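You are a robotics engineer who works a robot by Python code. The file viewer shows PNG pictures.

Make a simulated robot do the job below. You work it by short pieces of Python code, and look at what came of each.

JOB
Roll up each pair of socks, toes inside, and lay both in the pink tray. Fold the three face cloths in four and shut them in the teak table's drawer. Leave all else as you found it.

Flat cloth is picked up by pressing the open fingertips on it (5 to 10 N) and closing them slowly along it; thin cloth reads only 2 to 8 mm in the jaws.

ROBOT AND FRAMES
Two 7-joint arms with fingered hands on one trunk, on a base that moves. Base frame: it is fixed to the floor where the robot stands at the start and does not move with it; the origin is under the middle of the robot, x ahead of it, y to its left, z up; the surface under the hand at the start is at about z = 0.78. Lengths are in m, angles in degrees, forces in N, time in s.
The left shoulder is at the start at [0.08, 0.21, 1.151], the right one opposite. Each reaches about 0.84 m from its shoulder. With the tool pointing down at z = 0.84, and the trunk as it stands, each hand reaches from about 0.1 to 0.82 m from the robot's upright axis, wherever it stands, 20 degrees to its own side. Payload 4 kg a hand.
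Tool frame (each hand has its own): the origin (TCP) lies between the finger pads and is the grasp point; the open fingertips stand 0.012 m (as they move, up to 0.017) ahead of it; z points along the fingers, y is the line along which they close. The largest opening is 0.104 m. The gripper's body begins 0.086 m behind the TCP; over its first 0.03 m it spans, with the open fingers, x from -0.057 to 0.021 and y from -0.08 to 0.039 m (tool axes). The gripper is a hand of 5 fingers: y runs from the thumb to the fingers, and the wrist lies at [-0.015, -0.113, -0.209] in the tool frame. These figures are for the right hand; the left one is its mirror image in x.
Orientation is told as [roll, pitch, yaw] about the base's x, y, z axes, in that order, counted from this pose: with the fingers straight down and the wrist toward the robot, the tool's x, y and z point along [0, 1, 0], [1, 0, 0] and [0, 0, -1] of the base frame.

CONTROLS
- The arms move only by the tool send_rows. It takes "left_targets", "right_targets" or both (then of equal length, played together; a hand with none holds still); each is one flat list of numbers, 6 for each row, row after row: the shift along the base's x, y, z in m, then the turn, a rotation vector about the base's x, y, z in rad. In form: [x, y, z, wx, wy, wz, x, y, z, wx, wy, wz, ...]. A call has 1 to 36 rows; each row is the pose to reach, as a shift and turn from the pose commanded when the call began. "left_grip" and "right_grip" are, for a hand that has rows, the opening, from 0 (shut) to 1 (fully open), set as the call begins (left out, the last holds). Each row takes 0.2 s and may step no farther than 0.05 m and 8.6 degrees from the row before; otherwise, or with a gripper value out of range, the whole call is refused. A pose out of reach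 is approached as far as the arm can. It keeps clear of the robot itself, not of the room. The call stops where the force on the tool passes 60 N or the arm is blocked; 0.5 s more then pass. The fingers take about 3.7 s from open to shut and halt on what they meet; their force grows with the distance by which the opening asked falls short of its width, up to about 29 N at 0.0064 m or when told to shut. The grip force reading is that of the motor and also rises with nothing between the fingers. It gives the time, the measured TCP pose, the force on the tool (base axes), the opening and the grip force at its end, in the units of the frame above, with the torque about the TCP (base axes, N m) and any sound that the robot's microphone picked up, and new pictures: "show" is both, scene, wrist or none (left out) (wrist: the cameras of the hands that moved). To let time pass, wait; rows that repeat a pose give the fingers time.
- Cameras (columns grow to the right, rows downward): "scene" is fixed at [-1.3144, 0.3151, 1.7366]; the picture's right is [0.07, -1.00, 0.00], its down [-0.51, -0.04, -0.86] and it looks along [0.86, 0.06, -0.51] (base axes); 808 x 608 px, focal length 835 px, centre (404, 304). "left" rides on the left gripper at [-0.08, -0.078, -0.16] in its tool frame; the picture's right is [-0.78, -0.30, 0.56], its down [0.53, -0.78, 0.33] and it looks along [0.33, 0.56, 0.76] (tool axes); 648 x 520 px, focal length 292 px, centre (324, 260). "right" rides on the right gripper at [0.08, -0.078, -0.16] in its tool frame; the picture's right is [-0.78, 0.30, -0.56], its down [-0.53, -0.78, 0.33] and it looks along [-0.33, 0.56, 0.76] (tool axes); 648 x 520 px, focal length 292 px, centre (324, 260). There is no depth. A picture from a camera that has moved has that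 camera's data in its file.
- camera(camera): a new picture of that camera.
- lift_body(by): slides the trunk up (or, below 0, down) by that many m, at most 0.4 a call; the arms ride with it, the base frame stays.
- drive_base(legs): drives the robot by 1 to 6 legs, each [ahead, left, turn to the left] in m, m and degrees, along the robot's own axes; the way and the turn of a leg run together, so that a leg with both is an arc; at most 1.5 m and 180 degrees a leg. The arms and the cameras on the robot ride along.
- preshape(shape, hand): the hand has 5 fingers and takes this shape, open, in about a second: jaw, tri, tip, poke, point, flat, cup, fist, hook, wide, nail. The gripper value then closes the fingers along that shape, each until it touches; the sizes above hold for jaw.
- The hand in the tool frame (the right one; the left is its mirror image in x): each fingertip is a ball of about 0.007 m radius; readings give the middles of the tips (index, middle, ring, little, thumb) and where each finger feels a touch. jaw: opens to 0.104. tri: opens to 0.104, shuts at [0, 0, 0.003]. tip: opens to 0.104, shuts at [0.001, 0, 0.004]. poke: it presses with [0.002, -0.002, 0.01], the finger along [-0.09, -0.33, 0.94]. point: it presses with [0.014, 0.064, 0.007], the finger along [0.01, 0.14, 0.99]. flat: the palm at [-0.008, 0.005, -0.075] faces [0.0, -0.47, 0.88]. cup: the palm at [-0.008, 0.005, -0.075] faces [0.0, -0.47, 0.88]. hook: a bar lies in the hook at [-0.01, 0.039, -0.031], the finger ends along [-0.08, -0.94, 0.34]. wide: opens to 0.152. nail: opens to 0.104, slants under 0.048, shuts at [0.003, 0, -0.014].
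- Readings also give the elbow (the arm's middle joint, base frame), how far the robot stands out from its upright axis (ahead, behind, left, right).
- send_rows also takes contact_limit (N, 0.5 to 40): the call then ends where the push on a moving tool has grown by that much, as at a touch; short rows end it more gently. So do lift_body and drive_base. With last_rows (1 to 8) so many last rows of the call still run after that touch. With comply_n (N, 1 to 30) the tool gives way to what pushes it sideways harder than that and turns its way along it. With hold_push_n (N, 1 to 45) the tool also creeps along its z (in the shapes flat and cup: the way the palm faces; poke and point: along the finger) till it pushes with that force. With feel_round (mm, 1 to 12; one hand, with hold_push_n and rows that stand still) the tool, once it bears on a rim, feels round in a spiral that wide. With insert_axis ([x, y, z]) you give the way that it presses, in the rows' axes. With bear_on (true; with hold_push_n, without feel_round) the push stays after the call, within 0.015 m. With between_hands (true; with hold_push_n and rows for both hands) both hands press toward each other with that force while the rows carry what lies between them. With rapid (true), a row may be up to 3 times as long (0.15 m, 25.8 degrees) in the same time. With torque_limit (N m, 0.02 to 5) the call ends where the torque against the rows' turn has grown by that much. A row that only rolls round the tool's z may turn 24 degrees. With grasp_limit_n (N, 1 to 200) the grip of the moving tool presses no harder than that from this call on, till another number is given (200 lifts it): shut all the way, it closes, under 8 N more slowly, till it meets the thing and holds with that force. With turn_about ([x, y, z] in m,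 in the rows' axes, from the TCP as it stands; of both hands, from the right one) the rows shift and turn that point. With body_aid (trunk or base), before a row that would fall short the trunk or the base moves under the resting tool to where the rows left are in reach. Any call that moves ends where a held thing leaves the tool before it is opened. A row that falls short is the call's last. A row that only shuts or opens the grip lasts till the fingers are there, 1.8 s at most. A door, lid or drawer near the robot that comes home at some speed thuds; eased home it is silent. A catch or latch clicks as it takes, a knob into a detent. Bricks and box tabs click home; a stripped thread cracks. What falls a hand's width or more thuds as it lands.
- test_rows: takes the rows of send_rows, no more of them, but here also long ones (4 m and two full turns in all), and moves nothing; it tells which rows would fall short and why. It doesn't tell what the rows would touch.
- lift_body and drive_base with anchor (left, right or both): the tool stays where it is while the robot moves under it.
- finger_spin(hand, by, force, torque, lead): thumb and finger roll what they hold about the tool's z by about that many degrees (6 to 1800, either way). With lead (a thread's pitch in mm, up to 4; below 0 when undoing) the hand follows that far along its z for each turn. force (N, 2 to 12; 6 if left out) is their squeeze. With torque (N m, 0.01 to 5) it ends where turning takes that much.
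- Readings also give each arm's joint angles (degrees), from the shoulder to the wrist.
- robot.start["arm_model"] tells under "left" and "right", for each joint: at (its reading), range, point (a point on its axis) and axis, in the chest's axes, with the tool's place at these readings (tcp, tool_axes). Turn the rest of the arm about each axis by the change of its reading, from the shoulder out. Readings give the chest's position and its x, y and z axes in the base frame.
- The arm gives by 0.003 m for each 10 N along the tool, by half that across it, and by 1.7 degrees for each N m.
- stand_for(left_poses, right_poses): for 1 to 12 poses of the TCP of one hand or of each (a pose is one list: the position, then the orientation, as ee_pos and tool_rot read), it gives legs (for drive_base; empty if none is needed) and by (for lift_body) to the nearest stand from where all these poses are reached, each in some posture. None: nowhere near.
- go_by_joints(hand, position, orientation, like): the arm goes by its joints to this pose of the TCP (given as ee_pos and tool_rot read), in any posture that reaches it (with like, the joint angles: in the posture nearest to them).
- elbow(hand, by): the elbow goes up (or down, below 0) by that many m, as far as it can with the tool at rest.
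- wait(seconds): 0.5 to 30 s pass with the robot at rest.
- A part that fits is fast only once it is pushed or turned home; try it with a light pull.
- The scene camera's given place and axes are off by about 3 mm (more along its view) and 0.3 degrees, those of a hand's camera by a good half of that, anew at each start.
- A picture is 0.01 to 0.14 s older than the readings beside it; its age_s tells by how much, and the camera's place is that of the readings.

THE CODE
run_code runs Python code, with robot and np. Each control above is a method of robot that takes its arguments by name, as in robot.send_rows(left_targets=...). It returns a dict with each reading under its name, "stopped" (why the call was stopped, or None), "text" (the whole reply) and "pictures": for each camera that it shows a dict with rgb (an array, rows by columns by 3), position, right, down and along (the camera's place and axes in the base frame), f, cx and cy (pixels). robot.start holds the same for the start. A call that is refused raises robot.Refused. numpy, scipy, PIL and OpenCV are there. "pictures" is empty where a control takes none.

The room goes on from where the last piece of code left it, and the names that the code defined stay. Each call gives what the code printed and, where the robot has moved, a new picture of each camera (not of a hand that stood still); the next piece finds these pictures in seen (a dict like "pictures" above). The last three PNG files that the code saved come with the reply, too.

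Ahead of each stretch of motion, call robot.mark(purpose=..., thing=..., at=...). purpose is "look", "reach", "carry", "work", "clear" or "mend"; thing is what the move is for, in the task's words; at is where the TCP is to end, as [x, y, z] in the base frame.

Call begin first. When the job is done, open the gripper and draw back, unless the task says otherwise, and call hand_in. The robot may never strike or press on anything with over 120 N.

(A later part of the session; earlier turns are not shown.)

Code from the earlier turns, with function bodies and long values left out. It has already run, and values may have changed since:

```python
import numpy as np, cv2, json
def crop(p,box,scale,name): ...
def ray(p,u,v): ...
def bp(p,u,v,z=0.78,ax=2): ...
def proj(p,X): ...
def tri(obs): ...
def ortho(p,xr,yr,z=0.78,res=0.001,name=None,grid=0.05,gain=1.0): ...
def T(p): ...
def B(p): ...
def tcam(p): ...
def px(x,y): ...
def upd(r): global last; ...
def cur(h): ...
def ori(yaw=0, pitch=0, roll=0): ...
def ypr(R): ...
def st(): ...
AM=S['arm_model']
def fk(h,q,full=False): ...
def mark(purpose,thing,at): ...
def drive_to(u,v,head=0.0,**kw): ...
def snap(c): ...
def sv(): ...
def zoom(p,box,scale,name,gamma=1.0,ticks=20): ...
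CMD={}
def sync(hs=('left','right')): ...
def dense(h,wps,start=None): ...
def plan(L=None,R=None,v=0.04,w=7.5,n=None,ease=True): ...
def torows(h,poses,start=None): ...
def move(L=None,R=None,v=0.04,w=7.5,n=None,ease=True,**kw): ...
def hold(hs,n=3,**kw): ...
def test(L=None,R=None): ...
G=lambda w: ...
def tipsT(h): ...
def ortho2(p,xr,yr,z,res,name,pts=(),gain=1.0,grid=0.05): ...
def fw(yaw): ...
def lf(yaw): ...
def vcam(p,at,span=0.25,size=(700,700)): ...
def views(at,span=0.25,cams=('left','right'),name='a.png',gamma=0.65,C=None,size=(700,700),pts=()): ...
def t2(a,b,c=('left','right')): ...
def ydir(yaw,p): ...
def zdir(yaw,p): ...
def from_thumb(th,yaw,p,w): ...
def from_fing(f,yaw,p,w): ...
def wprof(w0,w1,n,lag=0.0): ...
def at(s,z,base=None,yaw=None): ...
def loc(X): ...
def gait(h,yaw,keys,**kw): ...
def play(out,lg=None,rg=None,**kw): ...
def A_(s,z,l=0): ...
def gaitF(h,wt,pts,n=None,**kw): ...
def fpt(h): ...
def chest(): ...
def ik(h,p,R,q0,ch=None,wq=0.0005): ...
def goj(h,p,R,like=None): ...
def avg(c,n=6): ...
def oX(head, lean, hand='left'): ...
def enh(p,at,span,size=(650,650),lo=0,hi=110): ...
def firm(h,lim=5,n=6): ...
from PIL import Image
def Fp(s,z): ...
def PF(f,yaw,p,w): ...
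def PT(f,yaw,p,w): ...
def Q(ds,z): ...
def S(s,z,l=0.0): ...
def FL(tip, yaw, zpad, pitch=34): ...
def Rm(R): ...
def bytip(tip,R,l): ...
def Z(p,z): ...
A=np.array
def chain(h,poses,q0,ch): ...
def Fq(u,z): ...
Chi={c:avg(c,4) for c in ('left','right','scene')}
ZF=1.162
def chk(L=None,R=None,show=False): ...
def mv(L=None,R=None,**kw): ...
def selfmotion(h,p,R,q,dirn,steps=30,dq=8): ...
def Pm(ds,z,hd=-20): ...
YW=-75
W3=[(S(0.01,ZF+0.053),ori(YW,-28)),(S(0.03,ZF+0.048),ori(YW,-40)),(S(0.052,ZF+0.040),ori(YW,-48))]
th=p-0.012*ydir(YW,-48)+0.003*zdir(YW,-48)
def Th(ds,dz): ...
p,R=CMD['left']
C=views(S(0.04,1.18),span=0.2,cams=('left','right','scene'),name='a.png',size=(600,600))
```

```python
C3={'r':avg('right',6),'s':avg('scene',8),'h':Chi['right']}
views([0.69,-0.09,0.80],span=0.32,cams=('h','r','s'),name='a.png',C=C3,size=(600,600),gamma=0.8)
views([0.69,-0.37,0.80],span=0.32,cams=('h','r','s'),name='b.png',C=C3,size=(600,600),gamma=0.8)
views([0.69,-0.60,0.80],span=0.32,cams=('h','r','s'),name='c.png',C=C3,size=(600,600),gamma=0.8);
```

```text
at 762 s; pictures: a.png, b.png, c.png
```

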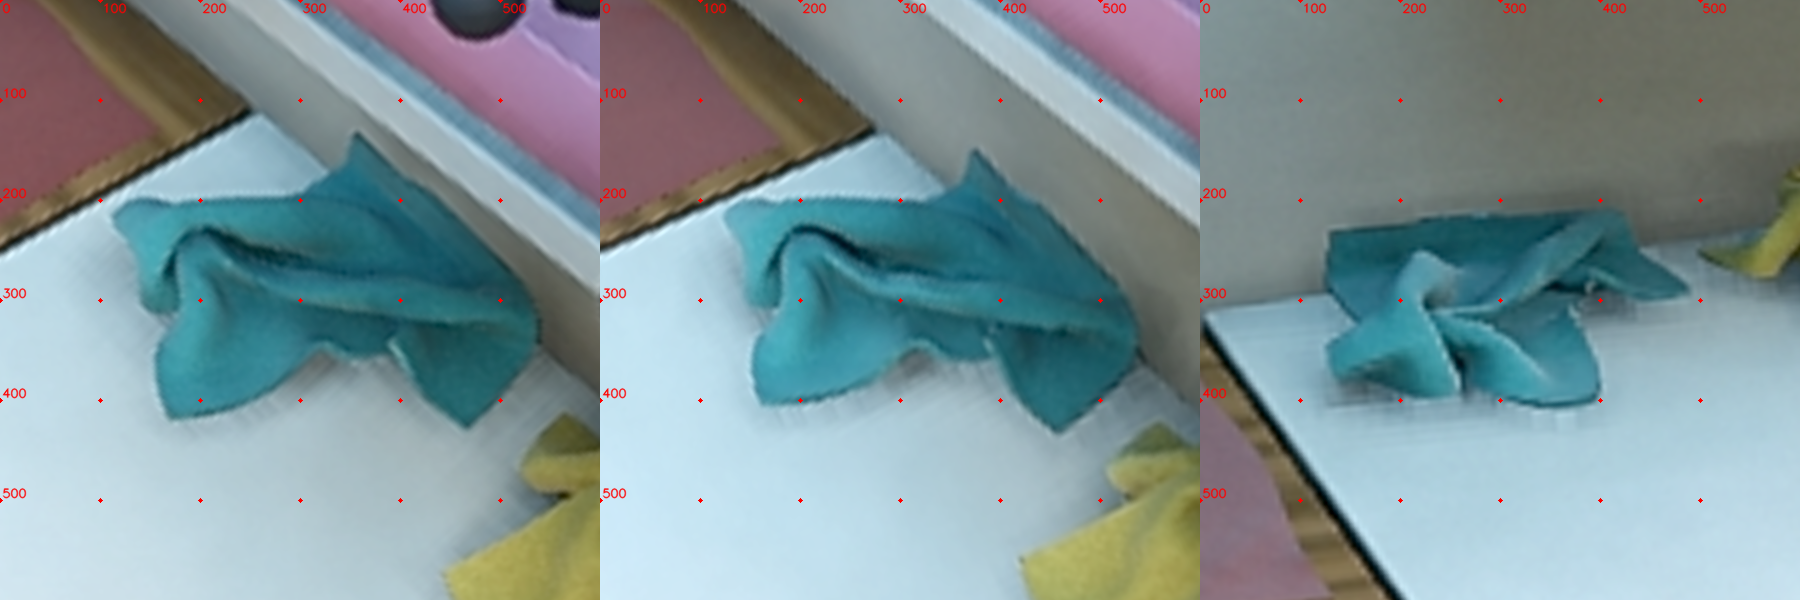

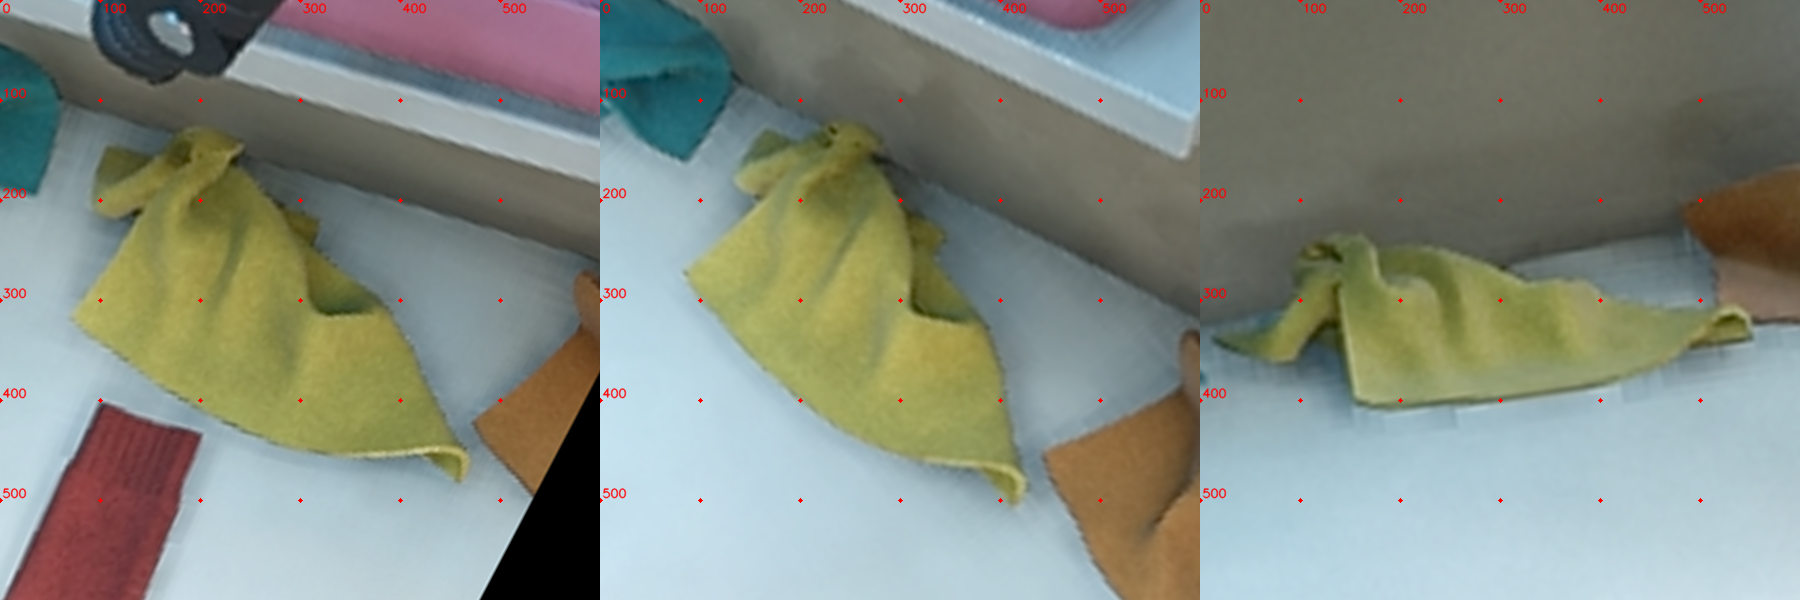

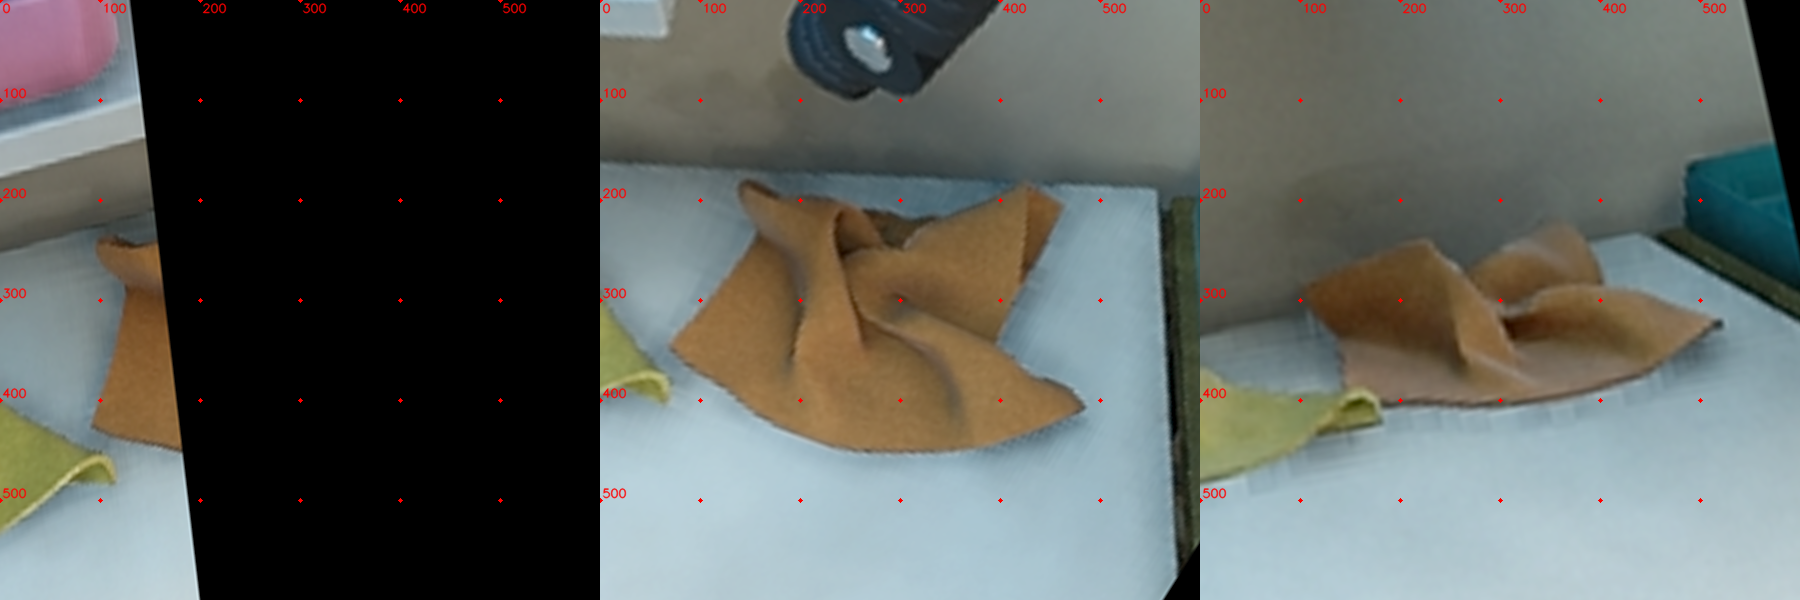

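```python
c,Rc=chest()
def best(h,p,R,ch,seeds=None):
    res=[]
    sg=1 if h=='left' else -1
    for s in seeds or ([-40,-40,15,100,0,20,10],[-60,-15,35,115,-10,-70,20],[0,40,0,70,0,-80,0],[30,40,-30,70,20,-80,-30],[-30,40,30,70,0,-80,0]):
        s=np.array(s,float)
        if sg<0: s=s*np.array([-1,1,-1,1,-1,1,-1])
        q,e,a,pts=ik(h,p,R,s,ch)
        rg=np.array(AM[h]['range']);m=np.minimum(q-rg[:,0],rg[:,1]-q).min()
        res.append((e>0.003 or a>1.5,-m,q.round(0),round(e,3),pts[3].round(2)))
    res.sort(key=lambda x:(x[0],x[1]));return res[0]
for bu,cz in [(-0.03,1.20),(-0.03,1.28),(0.0,1.32),(-0.02,1.35)]:
    ch=(A([bu+0.004,0,cz]),np.eye(3));print(bu,cz)
    for nm,p,R in [('K1',*PF(A([0.66,0.095,0.7885]),-25,-5,0.06)),('K2',A([0.30,0.105,0.77]),ori(-25,50)),('K3',A([0.40,0.095,1.05]),ori(-25,20)),('K3b',A([0.45,0.095,1.05]),ori(-25,35)),('K4',A([0.56,0.095,0.86]),ori(-25,20)),('K5',A([0.35,0.095,0.80]),ori(-25,10))]:
        print('  ',nm,*best('left',p,R,ch))
```

```text
-0.03 1.2
   K1 False -46.75171168417581 [-17.  47.  27.  49.  -3. -64. -32.] 0.0 [0.25 0.14 0.98]
   K2 False -24.934161931880247 [-25. -41.   5.  93.  -7.  36.   9.] 0.0 [-0.14  0.3   0.99]
   K3 False -12.283722042230266 [ 19.  28. -29. 135.  23. -99.   6.] 0.0 [0.17 0.26 0.93]
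   K3b False -16.652277197239044 [ 25.  15. -31. 130.  23. -71.  -7.] 0.0 [0.1  0.24 0.91]
   K4 False -57.40952731035348 [ 20.  20. -31.  90.  24. -51. -15.] 0.0 [0.13 0.25 0.91]
   K5 False -29.2019153981082 [ 23. -23. -25. 118.  13. -55. -32.] 0.0 [-0.07  0.16  0.93]
-0.03 1.28
   K1 False -31.481197409463256 [-14.  47.  28.  33.  -3. -50. -35.] 0.0 [0.25 0.15 1.06]
   K2 False -34.90890816289761 [-23. -31.   5.  71.  -9.  47.   8.] 0.0 [-0.11  0.27  1.03]
   K3 False -14.91346353844608 [ 26.   4. -34. 132.  16. -80. -10.] 0.0 [0.05 0.22 0.98]
   K3b False -22.679155468622767 [ 29.  -3. -31. 124.  27. -55. -25.] 0.0 [0.02 0.2  0.98]
   K4 False -68.71443379604001 [ 21.  16. -33.  78.  28. -37. -24.] 0.0 [0.11 0.24 0.99]
   K5 False -43.83917894659878 [-12. -21.  -1. 103.  15. -37. -21.] 0.0 [-0.07  0.23  1.01]
0.0 1.32
   K1 False -34.216780255175934 [-16.  40.  29.  36.   0. -46. -36.] 0.0 [0.25 0.15 1.08]
   K2 False -37.539573082012595 [-20. -28.   3.  59.  -8.  57.   6.] 0.0 [-0.07  0.26  1.07]
   K3 False -13.30251766467029 [ 25. -13. -30. 134.  15. -69. -23.] 0.0 [0.   0.18 1.03]
   K3b False -22.58119721365688 [ 27. -16. -25. 124.  33. -48. -40.] 0.0 [-0.01  0.17  1.04]
   K4 False -69.46500277496959 [ 24.   9. -34.  78.  31. -32. -31.] 0.0 [0.11 0.23 1.02]
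   K5 False -40.398849237736755 [-18. -26.   1.  98.  15. -26. -19.] 0.0 [-0.06  0.25  1.06]
-0.02 1.35
   K1 False -11.800056015170734 [-10.  49.  31.  14.  -4. -34. -39.] 0.0 [0.27 0.16 1.14]
   K2 False -45.22132296909044 [-20. -21.   5.  47. -11.  61.   7.] 0.0 [-0.05  0.25  1.08]
   K3 False -20.181244813807552 [ 26. -13. -29. 127.  17. -63. -26.] 0.0 [-0.02  0.18  1.06]
   K3b False -30.008157864472423 [ 28. -14. -25. 117.  37. -43. -44.] 0.0 [-0.02  0.17  1.06]
   K4 False -65.16254805723041 [-31.  14.  36.  67.  36. -33. -55.] 0.0 [0.11 0.17 1.06]
   K5 False -45.55945580398371 [-18. -20.   3.  89.  19. -23. -24.] 0.0 [-0.05  0.25  1.08]
at 762 s; pictures: none, as the robot has not moved
```

```python
mark('reach','orange face cloth',[0.62,-0.52,0.80])
r=drive_to(-0.03,-0.57);sync();st()
WL=[(A([0.50,-0.50,1.27]),ori(-55,14)),(A([0.44,-0.475,1.2]),ori(-35,8)),(A([0.44,-0.465,1.11]),ori(-25,5))]
WR=[(A([0.39,-0.68,1.26]),ori(42,14)),(A([0.42,-0.68,1.19]),ori(32,8)),(A([0.44,-0.675,1.11]),ori(25,5))]
mv(L=WL,R=WR,v=0.03,lg=G(0.06),rg=G(0.06));st()
```

```text
t 763.5 stopped None base [-0.0284 -0.572 ] 12.3 chest z 1.4613
left [ 0.5758 -0.5356  1.2669] [-75.2  16.2   0. ] F [-0.9 -1.   0.3] w 0.0447 gf 0.1 jaw q [-31.6, 86.2, 89.3, 61.4, -34.2, -101.3, -100.1] elb [ 0.296 -0.533  1.441]
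right [ 0.3748 -0.6759  1.281 ] [48.2 17.  -0.1] F [-0.8  4.3  0.4] w 0.0376 gf 0.0 jaw q [42.3, 27.5, -39.1, 129.3, 53.4, -95.8, -14.4] elb [ 0.137 -0.873  1.188]
t 767.0 stopped None base [-0.028  -0.5717] 12.4 chest z 1.4604
left [ 0.4416 -0.4625  1.1091] [-25.    5.2   0. ] F [ 1.7 -1.  -1.1] w 0.0596 gf 0.1 jaw q [-66.0, 71.8, 113.1, 109.2, -20.4, -69.7, -89.3] elb [ 0.153 -0.63   1.374]
right [ 0.4416 -0.6734  1.1097] [25.   5.  -0.1] F [-2.2  2.8  0.4] w 0.0603 gf 0.1 jaw q [37.1, 9.6, -49.4, 109.4, 14.5, -73.8, -8.9] elb [ 0.074 -0.814  1.162]
at 767 s; pictures: scene, right, left
```

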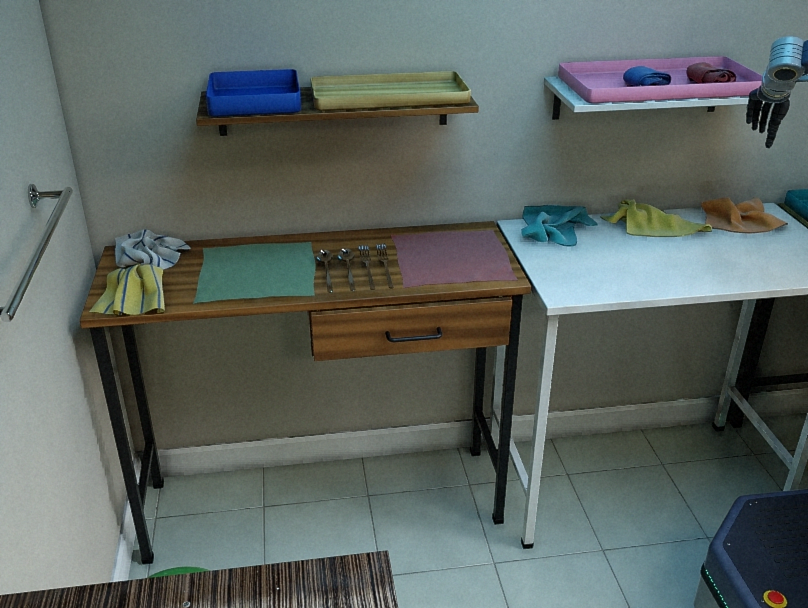

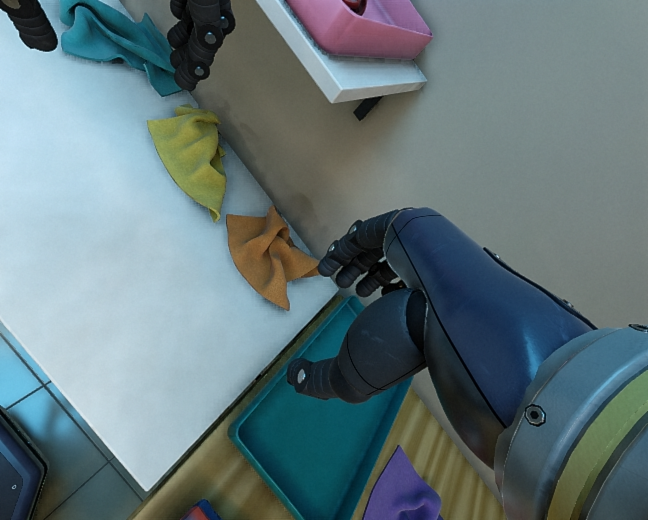

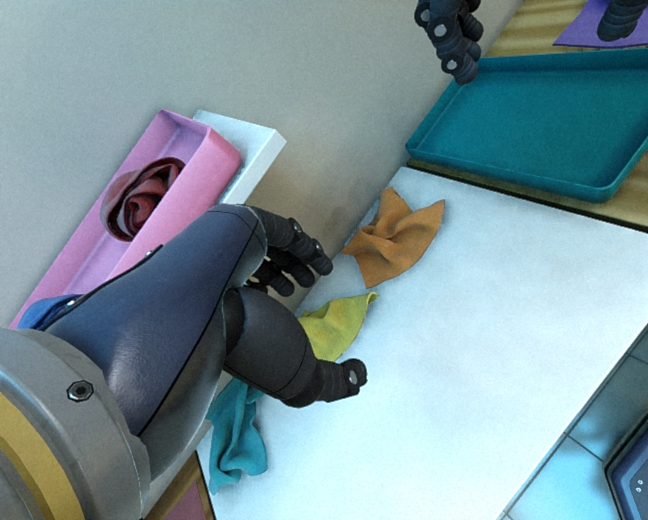

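```python
upd(robot.elbow(hand='left',by=-0.25));st()
upd(robot.lift_body(by=-0.18));sync();st()
C={c:avg(c,4) for c in ('left','right')}
views([0.68,-0.59,0.79],span=0.34,cams=('left','right'),name='a.png',C=C,gamma=0.8)
a=ortho2(C['left'],(0.56,0.80),(-0.75,-0.43),0.785,0.0005,None,grid=0.02,gain=1.2);b=ortho2(C['right'],(0.56,0.80),(-0.75,-0.43),0.785,0.0005,None,grid=0.02,gain=1.2)
Image.fromarray(np.hstack([a,b])).save('b.png')
```

```text
t 769.0 stopped None base [-0.028  -0.5717] 12.4 chest z 1.4615
left [ 0.4416 -0.4615  1.1084] [-25.1   5.1  -0.1] F [ 0.2 -1.6 -1.2] w 0.0596 gf 0.0 jaw q [-66.8, 14.4, 68.2, 108.9, 6.8, -77.0, -29.8] elb [ 0.062 -0.429  1.169]
right [ 0.4418 -0.6719  1.1101] [25.   5.  -0.2] F [-2.5  2.8 -0.4] w 0.0603 gf 0.2 jaw q [37.1, 9.6, -49.5, 109.2, 14.4, -73.7, -8.9] elb [ 0.074 -0.814  1.164]
t 771.7 stopped None base [-0.028  -0.5717] 12.4 chest z 1.2814
left [ 0.4417 -0.4619  0.9298] [-25.1   5.3  -0.1] F [ 1.5 -1.6  0.1] w 0.0596 gf 0.0 jaw q [-66.2, 14.4, 67.5, 109.0, 7.0, -77.1, -29.7] elb [ 0.062 -0.428  0.989]
right [ 0.4416 -0.6722  0.9311] [25.   5.  -0.1] F [-1.1  2.3  1.4] w 0.0603 gf 0.0 jaw q [37.8, 10.0, -50.4, 109.2, 14.6, -73.7, -8.5] elb [ 0.075 -0.816  0.984]
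at 772 s; pictures: scene, right, left, a.png, b.png
```

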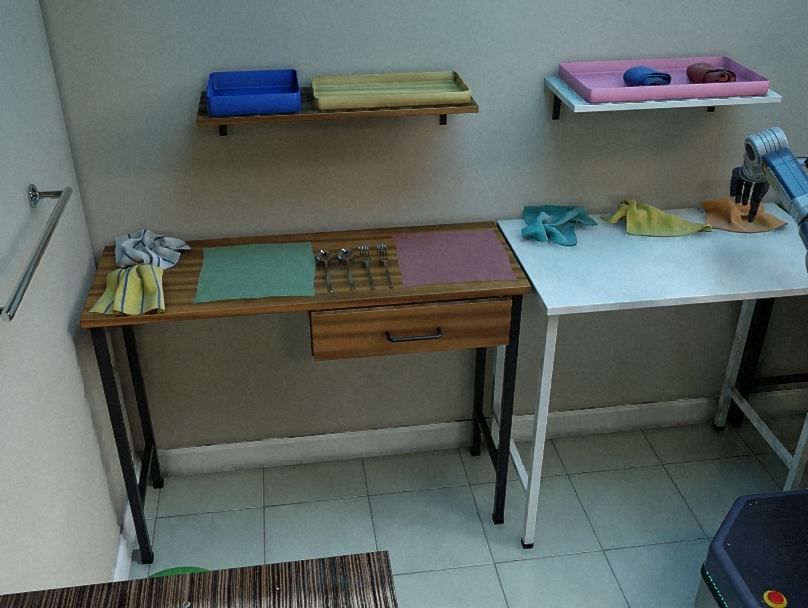

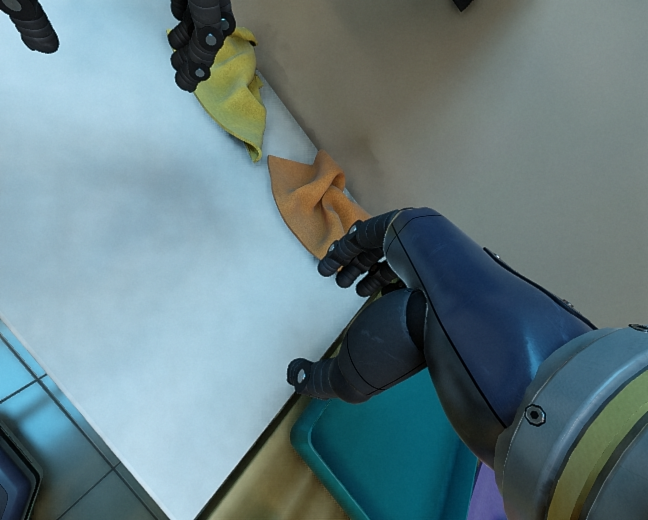

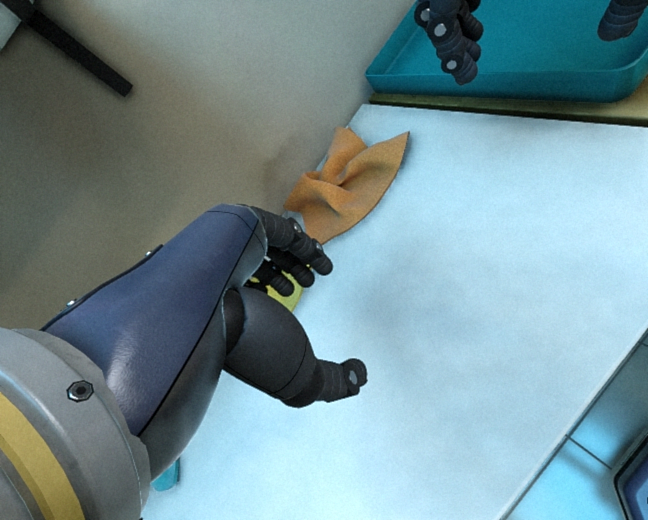

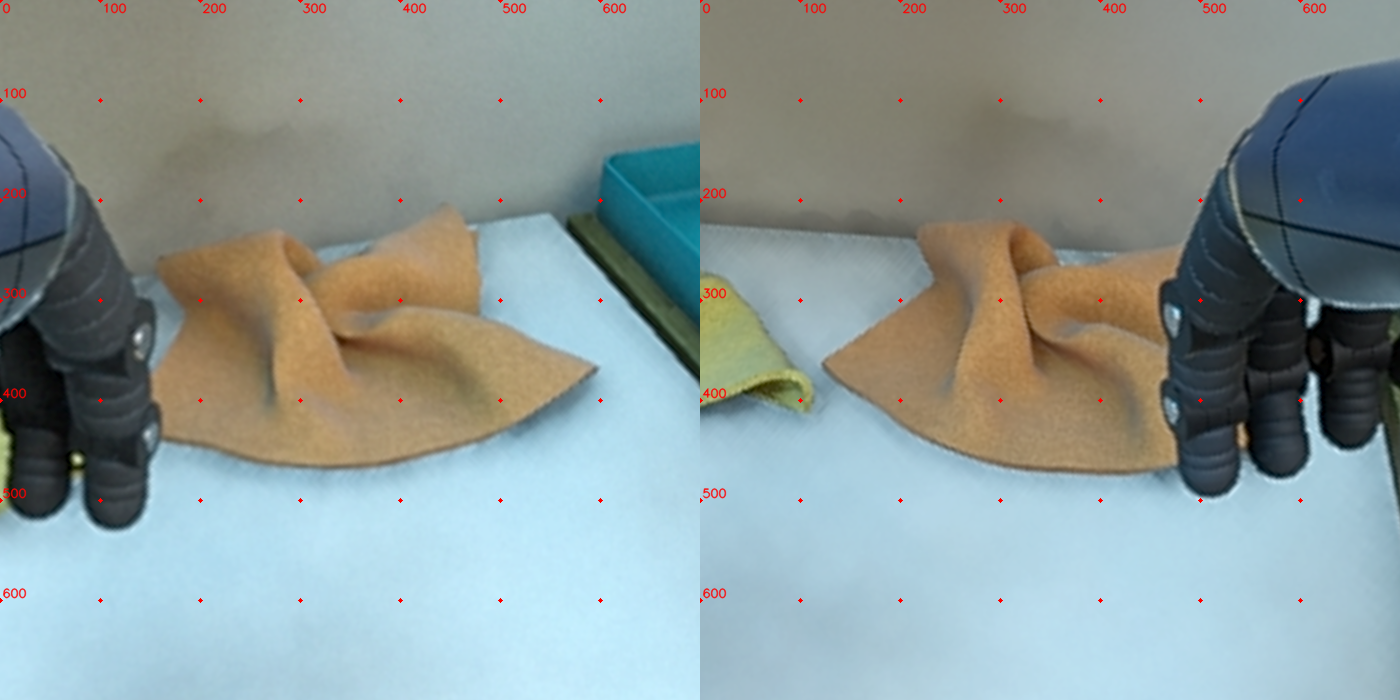

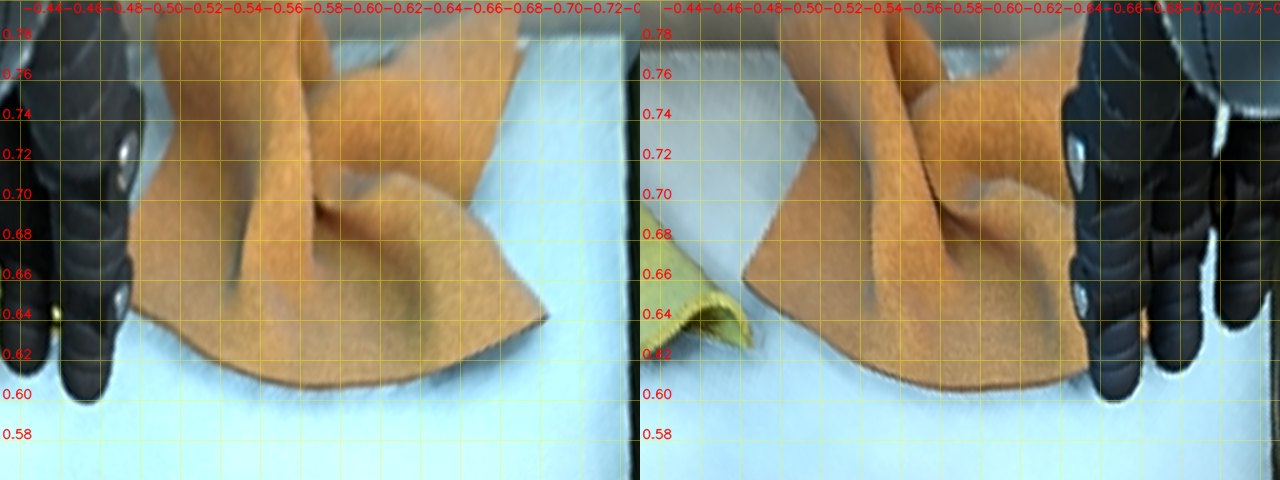

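```python
fL=A([0.664,-0.523,0.7885]);fR=A([0.653,-0.662,0.7885]);yL=-32;yR=28
WL=[PF(A([0.60,-0.505,0.86]),-29,0,0.06),PF(Z(fL,0.82),yL,-5,0.06),PF(fL,yL,-5,0.06)]
WR=[PF(A([0.595,-0.665,0.86]),27,0,0.06),PF(Z(fR,0.82),yR,-5,0.06),PF(fR,yR,-5,0.06)]
mark('reach','orange face cloth',WL[-1][0])
mv(L=WL,R=WR,v=0.025);st();print(tipsT('left'),tipsT('right'))
C=views([0.66,-0.59,0.79],span=0.30,cams=('left','right'),name='a.png',gamma=0.8)
```

```text
t 775.0 stopped None base [-0.0281 -0.5717] 12.4 chest z 1.2816
left [ 0.6333 -0.5036  0.7973] [-31.7  -4.8   0.2] F [ 0.2 -2.2  5.3] w 0.059 gf 0.1 jaw q [-20.0, 53.9, 48.9, 25.2, -17.2, -46.0, -43.6] elb [ 0.268 -0.453  1.094]
right [ 0.6212 -0.6789  0.7987] [27.9 -4.5  0.2] F [-2.   4.3  4.3] w 0.0601 gf 0.1 jaw q [9.2, 47.0, -42.0, 36.9, 39.7, -45.8, -17.3] elb [ 0.258 -0.826  1.066]
[[ 0.6619 -0.5286  0.7907]
 [ 0.6706 -0.5137  0.7905]
 [ 0.6795 -0.4987  0.7948]
 [ 0.6905 -0.49    0.8057]
 [ 0.6001 -0.4827  0.7972]] [[ 0.6499 -0.6563  0.7917]
 [ 0.6583 -0.6719  0.7918]
 [ 0.6676 -0.6869  0.7955]
 [ 0.6764 -0.6967  0.8071]
 [ 0.5875 -0.6976  0.7984]]
at 775 s; pictures: scene, right, left, a.png
```

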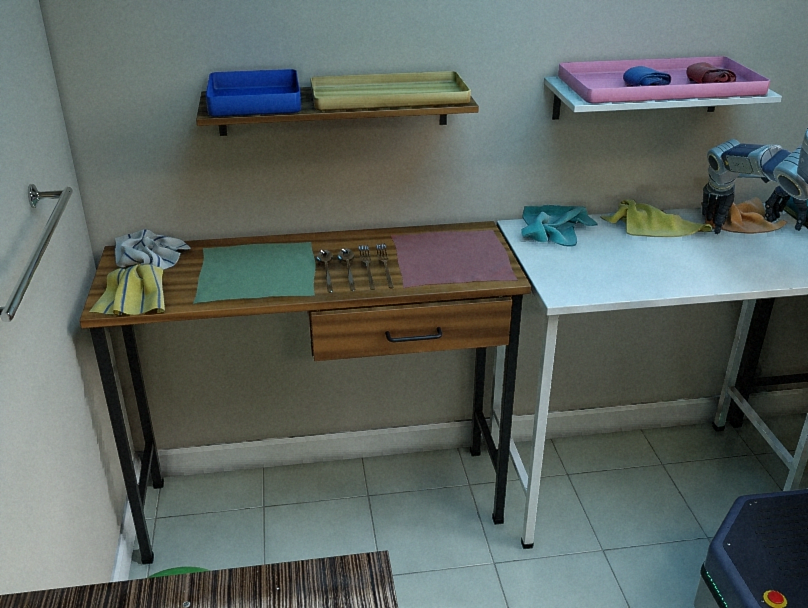

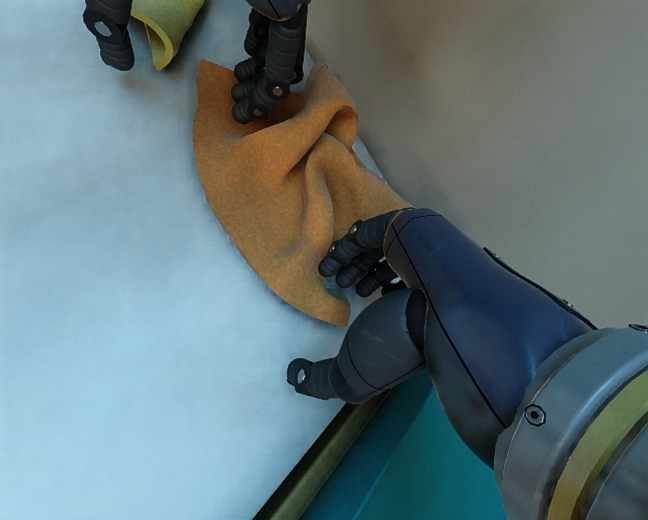

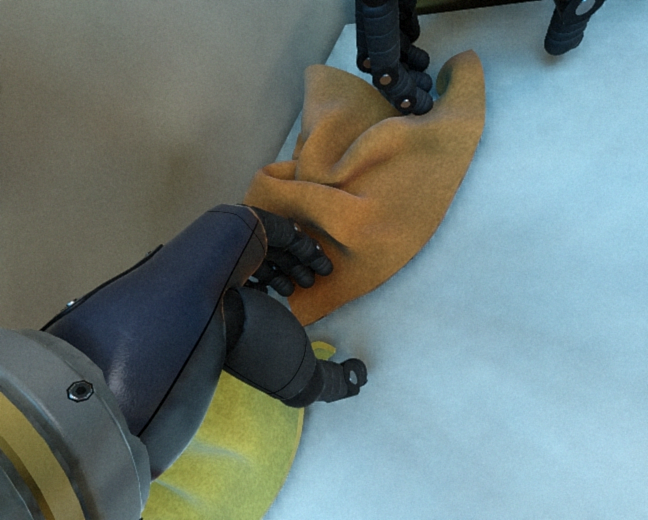

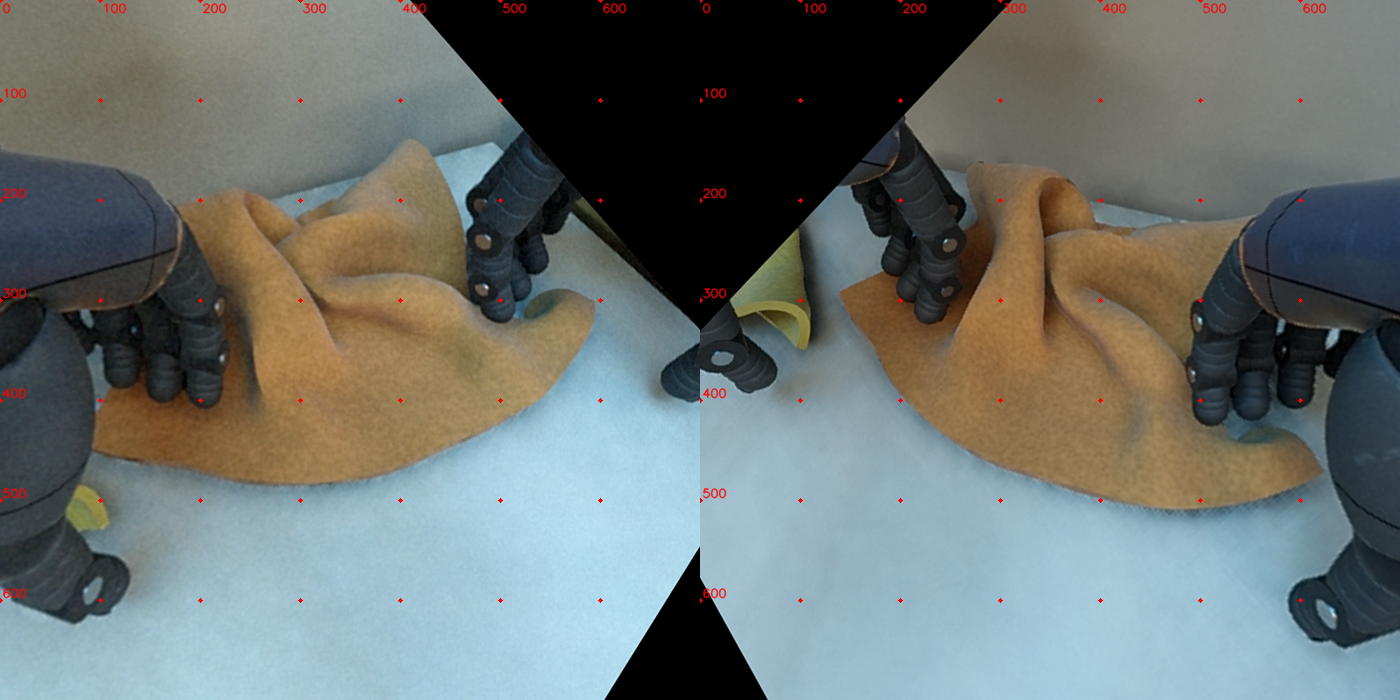

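```python
mark('mend','orange face cloth',PF(A([0.635,-0.648,0.7885]),yR,-5,0.06)[0])
mv(R=[PF(A([0.655,-0.663,0.805]),yR,-5,0.06),PF(A([0.65,-0.658,0.828]),yR,-5,0.06)],v=0.015);st()
C=views([0.65,-0.66,0.79],span=0.2,cams=('left','right'),name='a.png',gamma=0.8)
```

```text
t 776.4 stopped None base [-0.028  -0.5717] 12.4 chest z 1.2812
left [ 0.6342 -0.5038  0.7971] [-31.6  -4.7   0.2] F [-1.4 -1.2  6.5] w 0.059 gf 0.0 jaw q [-20.2, 53.7, 49.0, 25.6, -17.0, -46.1, -43.8] elb [ 0.267 -0.454  1.093]
right [ 0.6175 -0.676   0.8345] [27.9 -5.1  0.1] F [-0.8  0.6 -0.5] w 0.0609 gf 0.0 jaw q [12.4, 47.4, -45.2, 45.7, 38.0, -52.7, -11.8] elb [ 0.257 -0.839  1.068]
at 776 s; pictures: scene, right, a.png
```

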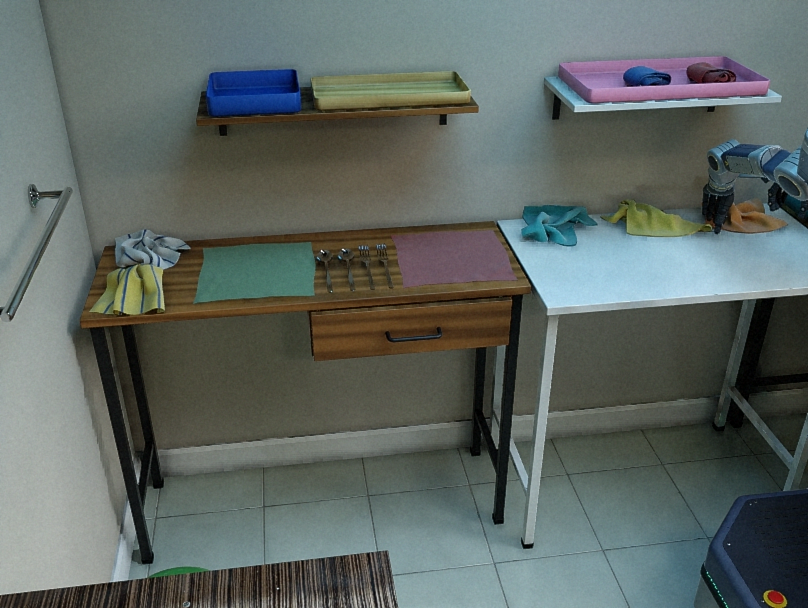

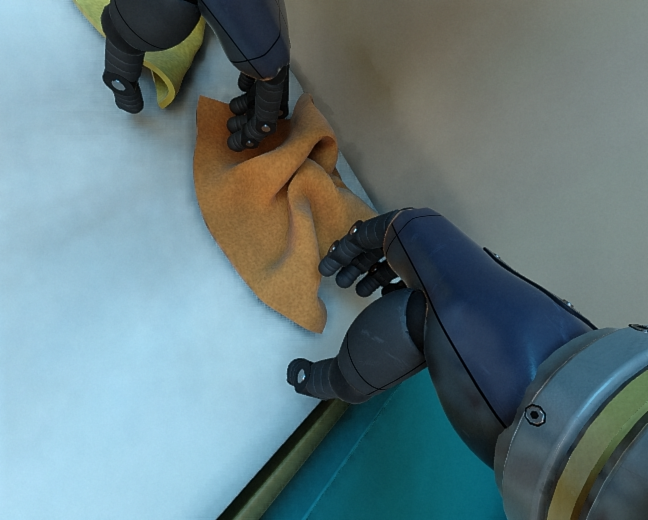

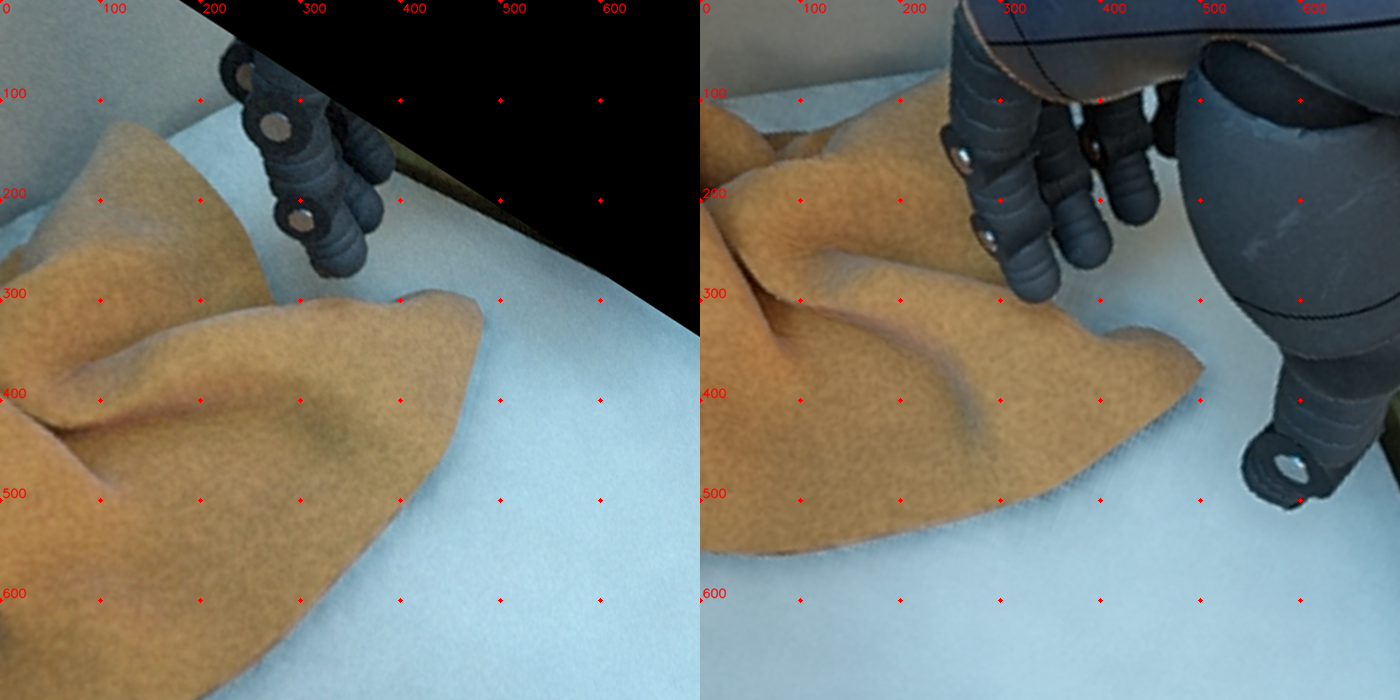

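```python
t2((483,318),(505,368));t2((395,301),(398,338));t2((440,292),(445,328));t2((445,455),(385,465))
a=ortho2(C['left'],(0.56,0.74),(-0.73,-0.45),0.786,0.0004,None,grid=0.02,gain=1.2);b=ortho2(C['right'],(0.56,0.74),(-0.73,-0.45),0.786,0.0004,None,grid=0.02,gain=1.2)
Image.fromarray(np.hstack([a,b])).save('b.png')
```

```text
[ 0.6363 -0.7035  0.7834] err 0.0026
[ 0.6432 -0.6716  0.8048] err 0.0007
[ 0.6403 -0.6846  0.8045] err 0.0026
[ 0.6197 -0.6649  0.7667] err 0.0031
at 776 s; pictures: b.png
```

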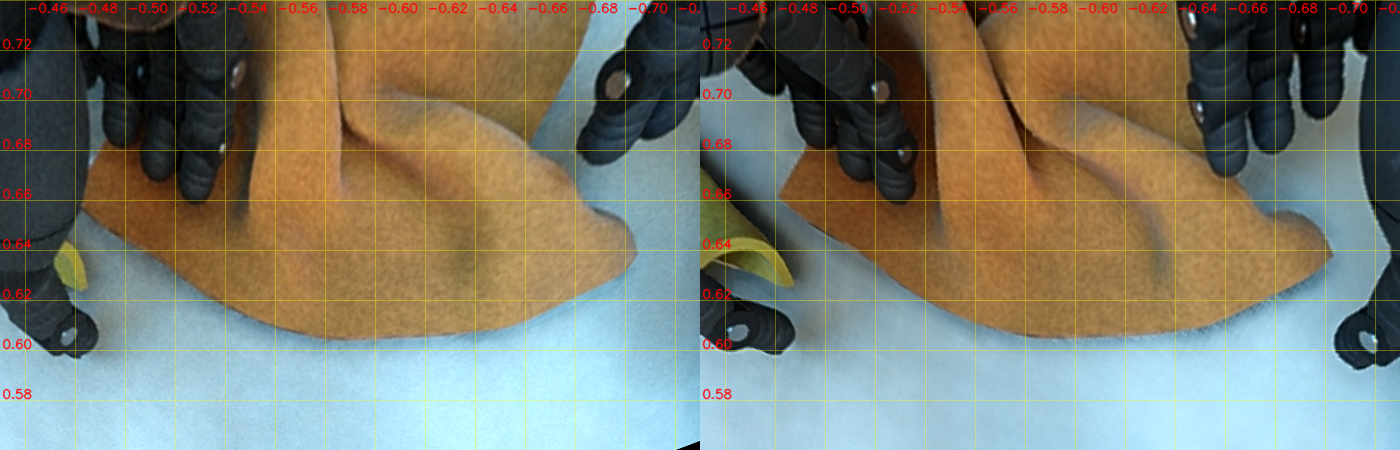

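```python
fR=A([0.627,-0.652,0.7888]);yR=20
mv(R=[PF(A([0.632,-0.653,0.818]),yR,-5,0.06),PF(fR,yR,-5,0.06)],v=0.012);st();print(tipsT('right'))
C=views([0.65,-0.62,0.79],span=0.26,cams=('left','right'),name='a.png',gamma=0.8)
```

```text
t 778.1 stopped None base [-0.028  -0.5717] 12.4 chest z 1.2814
left [ 0.6338 -0.5039  0.7977] [-31.6  -4.6   0.2] F [ 0.5 -0.9  5.8] w 0.0613 gf 0.1 jaw q [-20.1, 53.8, 49.0, 25.5, -17.0, -46.0, -43.9] elb [ 0.267 -0.454  1.094]
right [ 0.593  -0.6645  0.798 ] [20.  -4.9  0. ] F [-2.2  1.3  6.5] w 0.0607 gf 0.1 jaw q [11.8, 40.9, -46.2, 49.0, 27.2, -49.0, 2.5] elb [ 0.233 -0.831  1.046]
[[ 0.6256 -0.6464  0.7902]
 [ 0.6307 -0.6627  0.7909]
 [ 0.6379 -0.6789  0.7946]
 [ 0.6453 -0.6897  0.8063]
 [ 0.5571 -0.6784  0.798 ]]
at 778 s; pictures: scene, right, a.png
```

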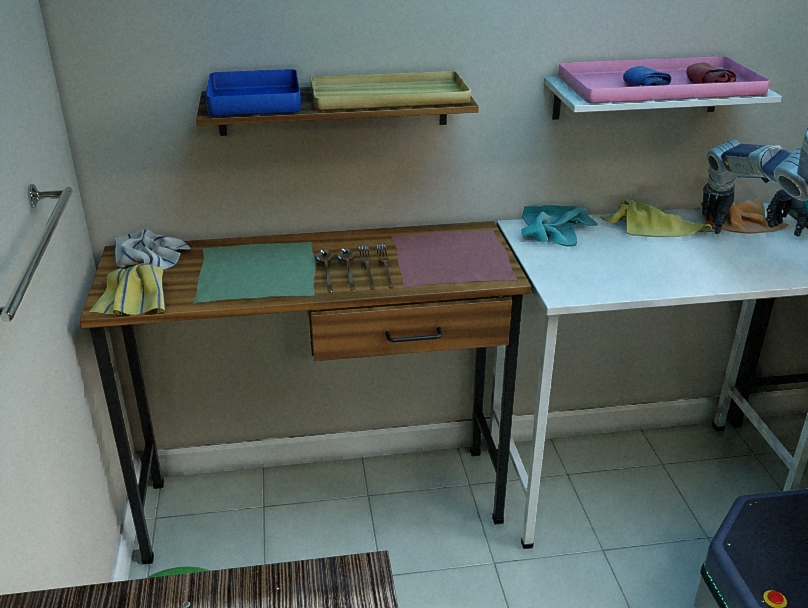

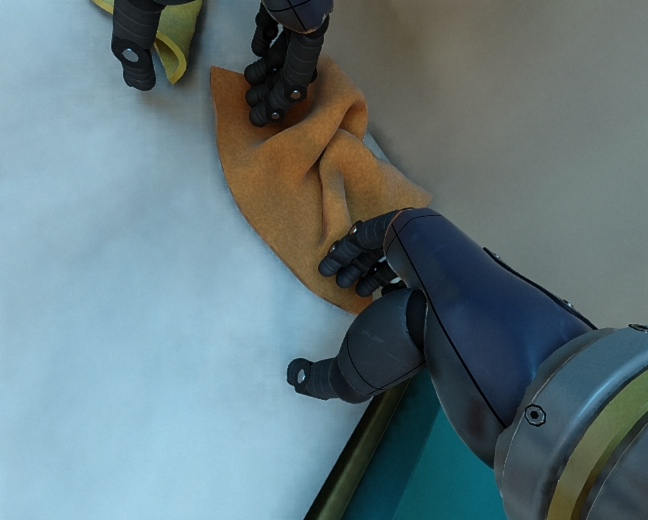

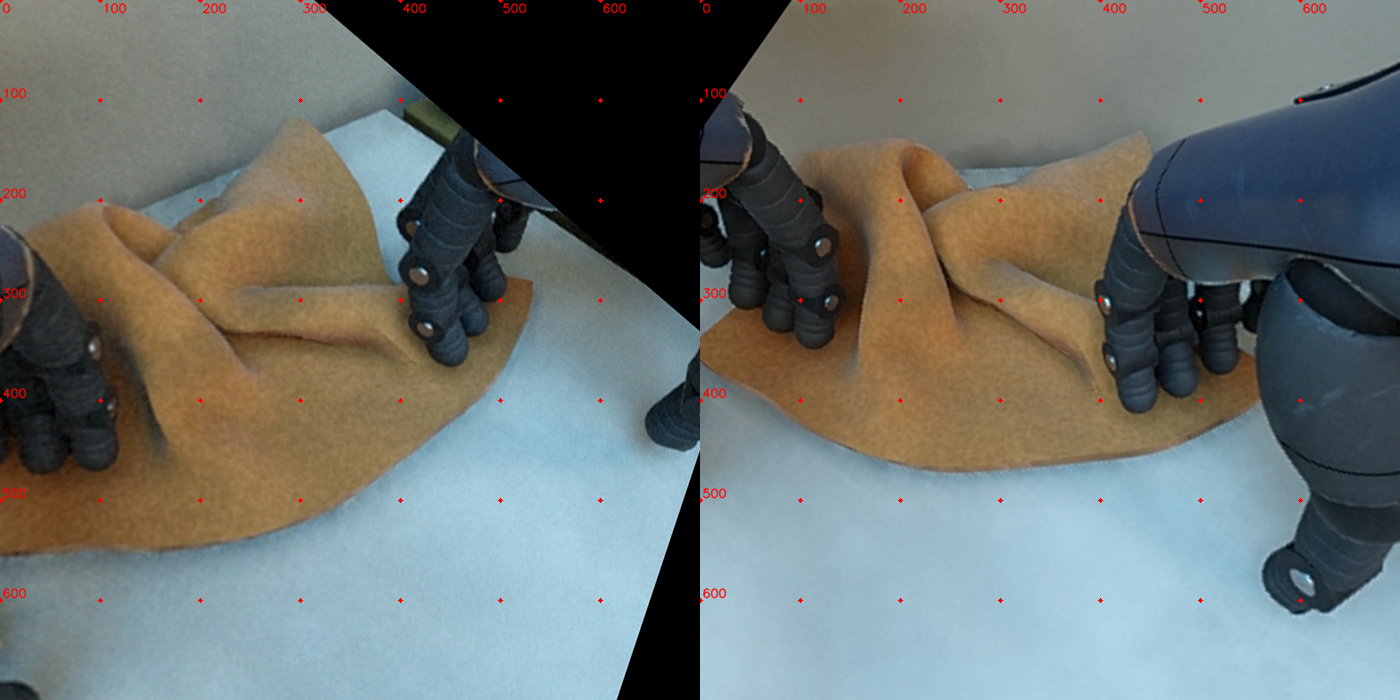

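```python
zc=0.789
WL=[PF(A([0.60,-0.527,zc]),-30,-5,0.06),PF(A([0.50,-0.519,zc]),-28,-5,0.06),PF(A([0.40,-0.50,zc]),-28,-3,0.06)]
WR=[PF(A([0.58,-0.668,zc]),24,-5,0.06),PF(A([0.493,-0.669,zc]),28,-5,0.06),PF(A([0.396,-0.652,zc]),28,-3,0.06)]
mark('work','orange face cloth',WL[-1][0])
mv(L=WL,R=WR,v=0.022);st();print(tipsT('left'),tipsT('right'))
C=views([0.44,-0.58,0.79],span=0.34,cams=('left','right'),name='a.png',gamma=0.8)
a=ortho2(C['left'],(0.30,0.58),(-0.73,-0.43),0.784,0.0005,None,grid=0.02,gain=1.0);b=ortho2(C['right'],(0.30,0.58),(-0.73,-0.43),0.784,0.0005,None,grid=0.02,gain=1.0)
Image.fromarray(np.hstack([a,b])).save('b.png')
```

```text
t 781.9 stopped None base [-0.028  -0.5717] 12.4 chest z 1.2812
left [ 0.3685 -0.4831  0.7961] [-27.6  -2.9  -0.1] F [ 2.5 -1.9  4.2] w 0.0592 gf 0.0 jaw q [-80.0, -14.7, 52.3, 98.6, 11.2, -55.3, 0.9] elb [ 0.021 -0.276  0.994]
right [ 0.3641 -0.6693  0.7962] [28.  -2.5  0. ] F [0.9 2.3 6.8] w 0.0592 gf 0.0 jaw q [43.9, -15.0, -44.2, 100.0, 7.8, -59.2, -33.5] elb [-0.022 -0.726  0.995]
[[ 0.3974 -0.5045  0.79  ]
 [ 0.4057 -0.4901  0.7907]
 [ 0.4143 -0.4749  0.7947]
 [ 0.4242 -0.4652  0.8057]
 [ 0.3339 -0.4646  0.7947]] [[ 0.3932 -0.6474  0.7901]
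 [ 0.4002 -0.6627  0.7912]
 [ 0.4106 -0.6772  0.7944]
 [ 0.419  -0.6871  0.8062]
 [ 0.3304 -0.688   0.7946]]
at 782 s; pictures: scene, right, left, a.png, b.png
```

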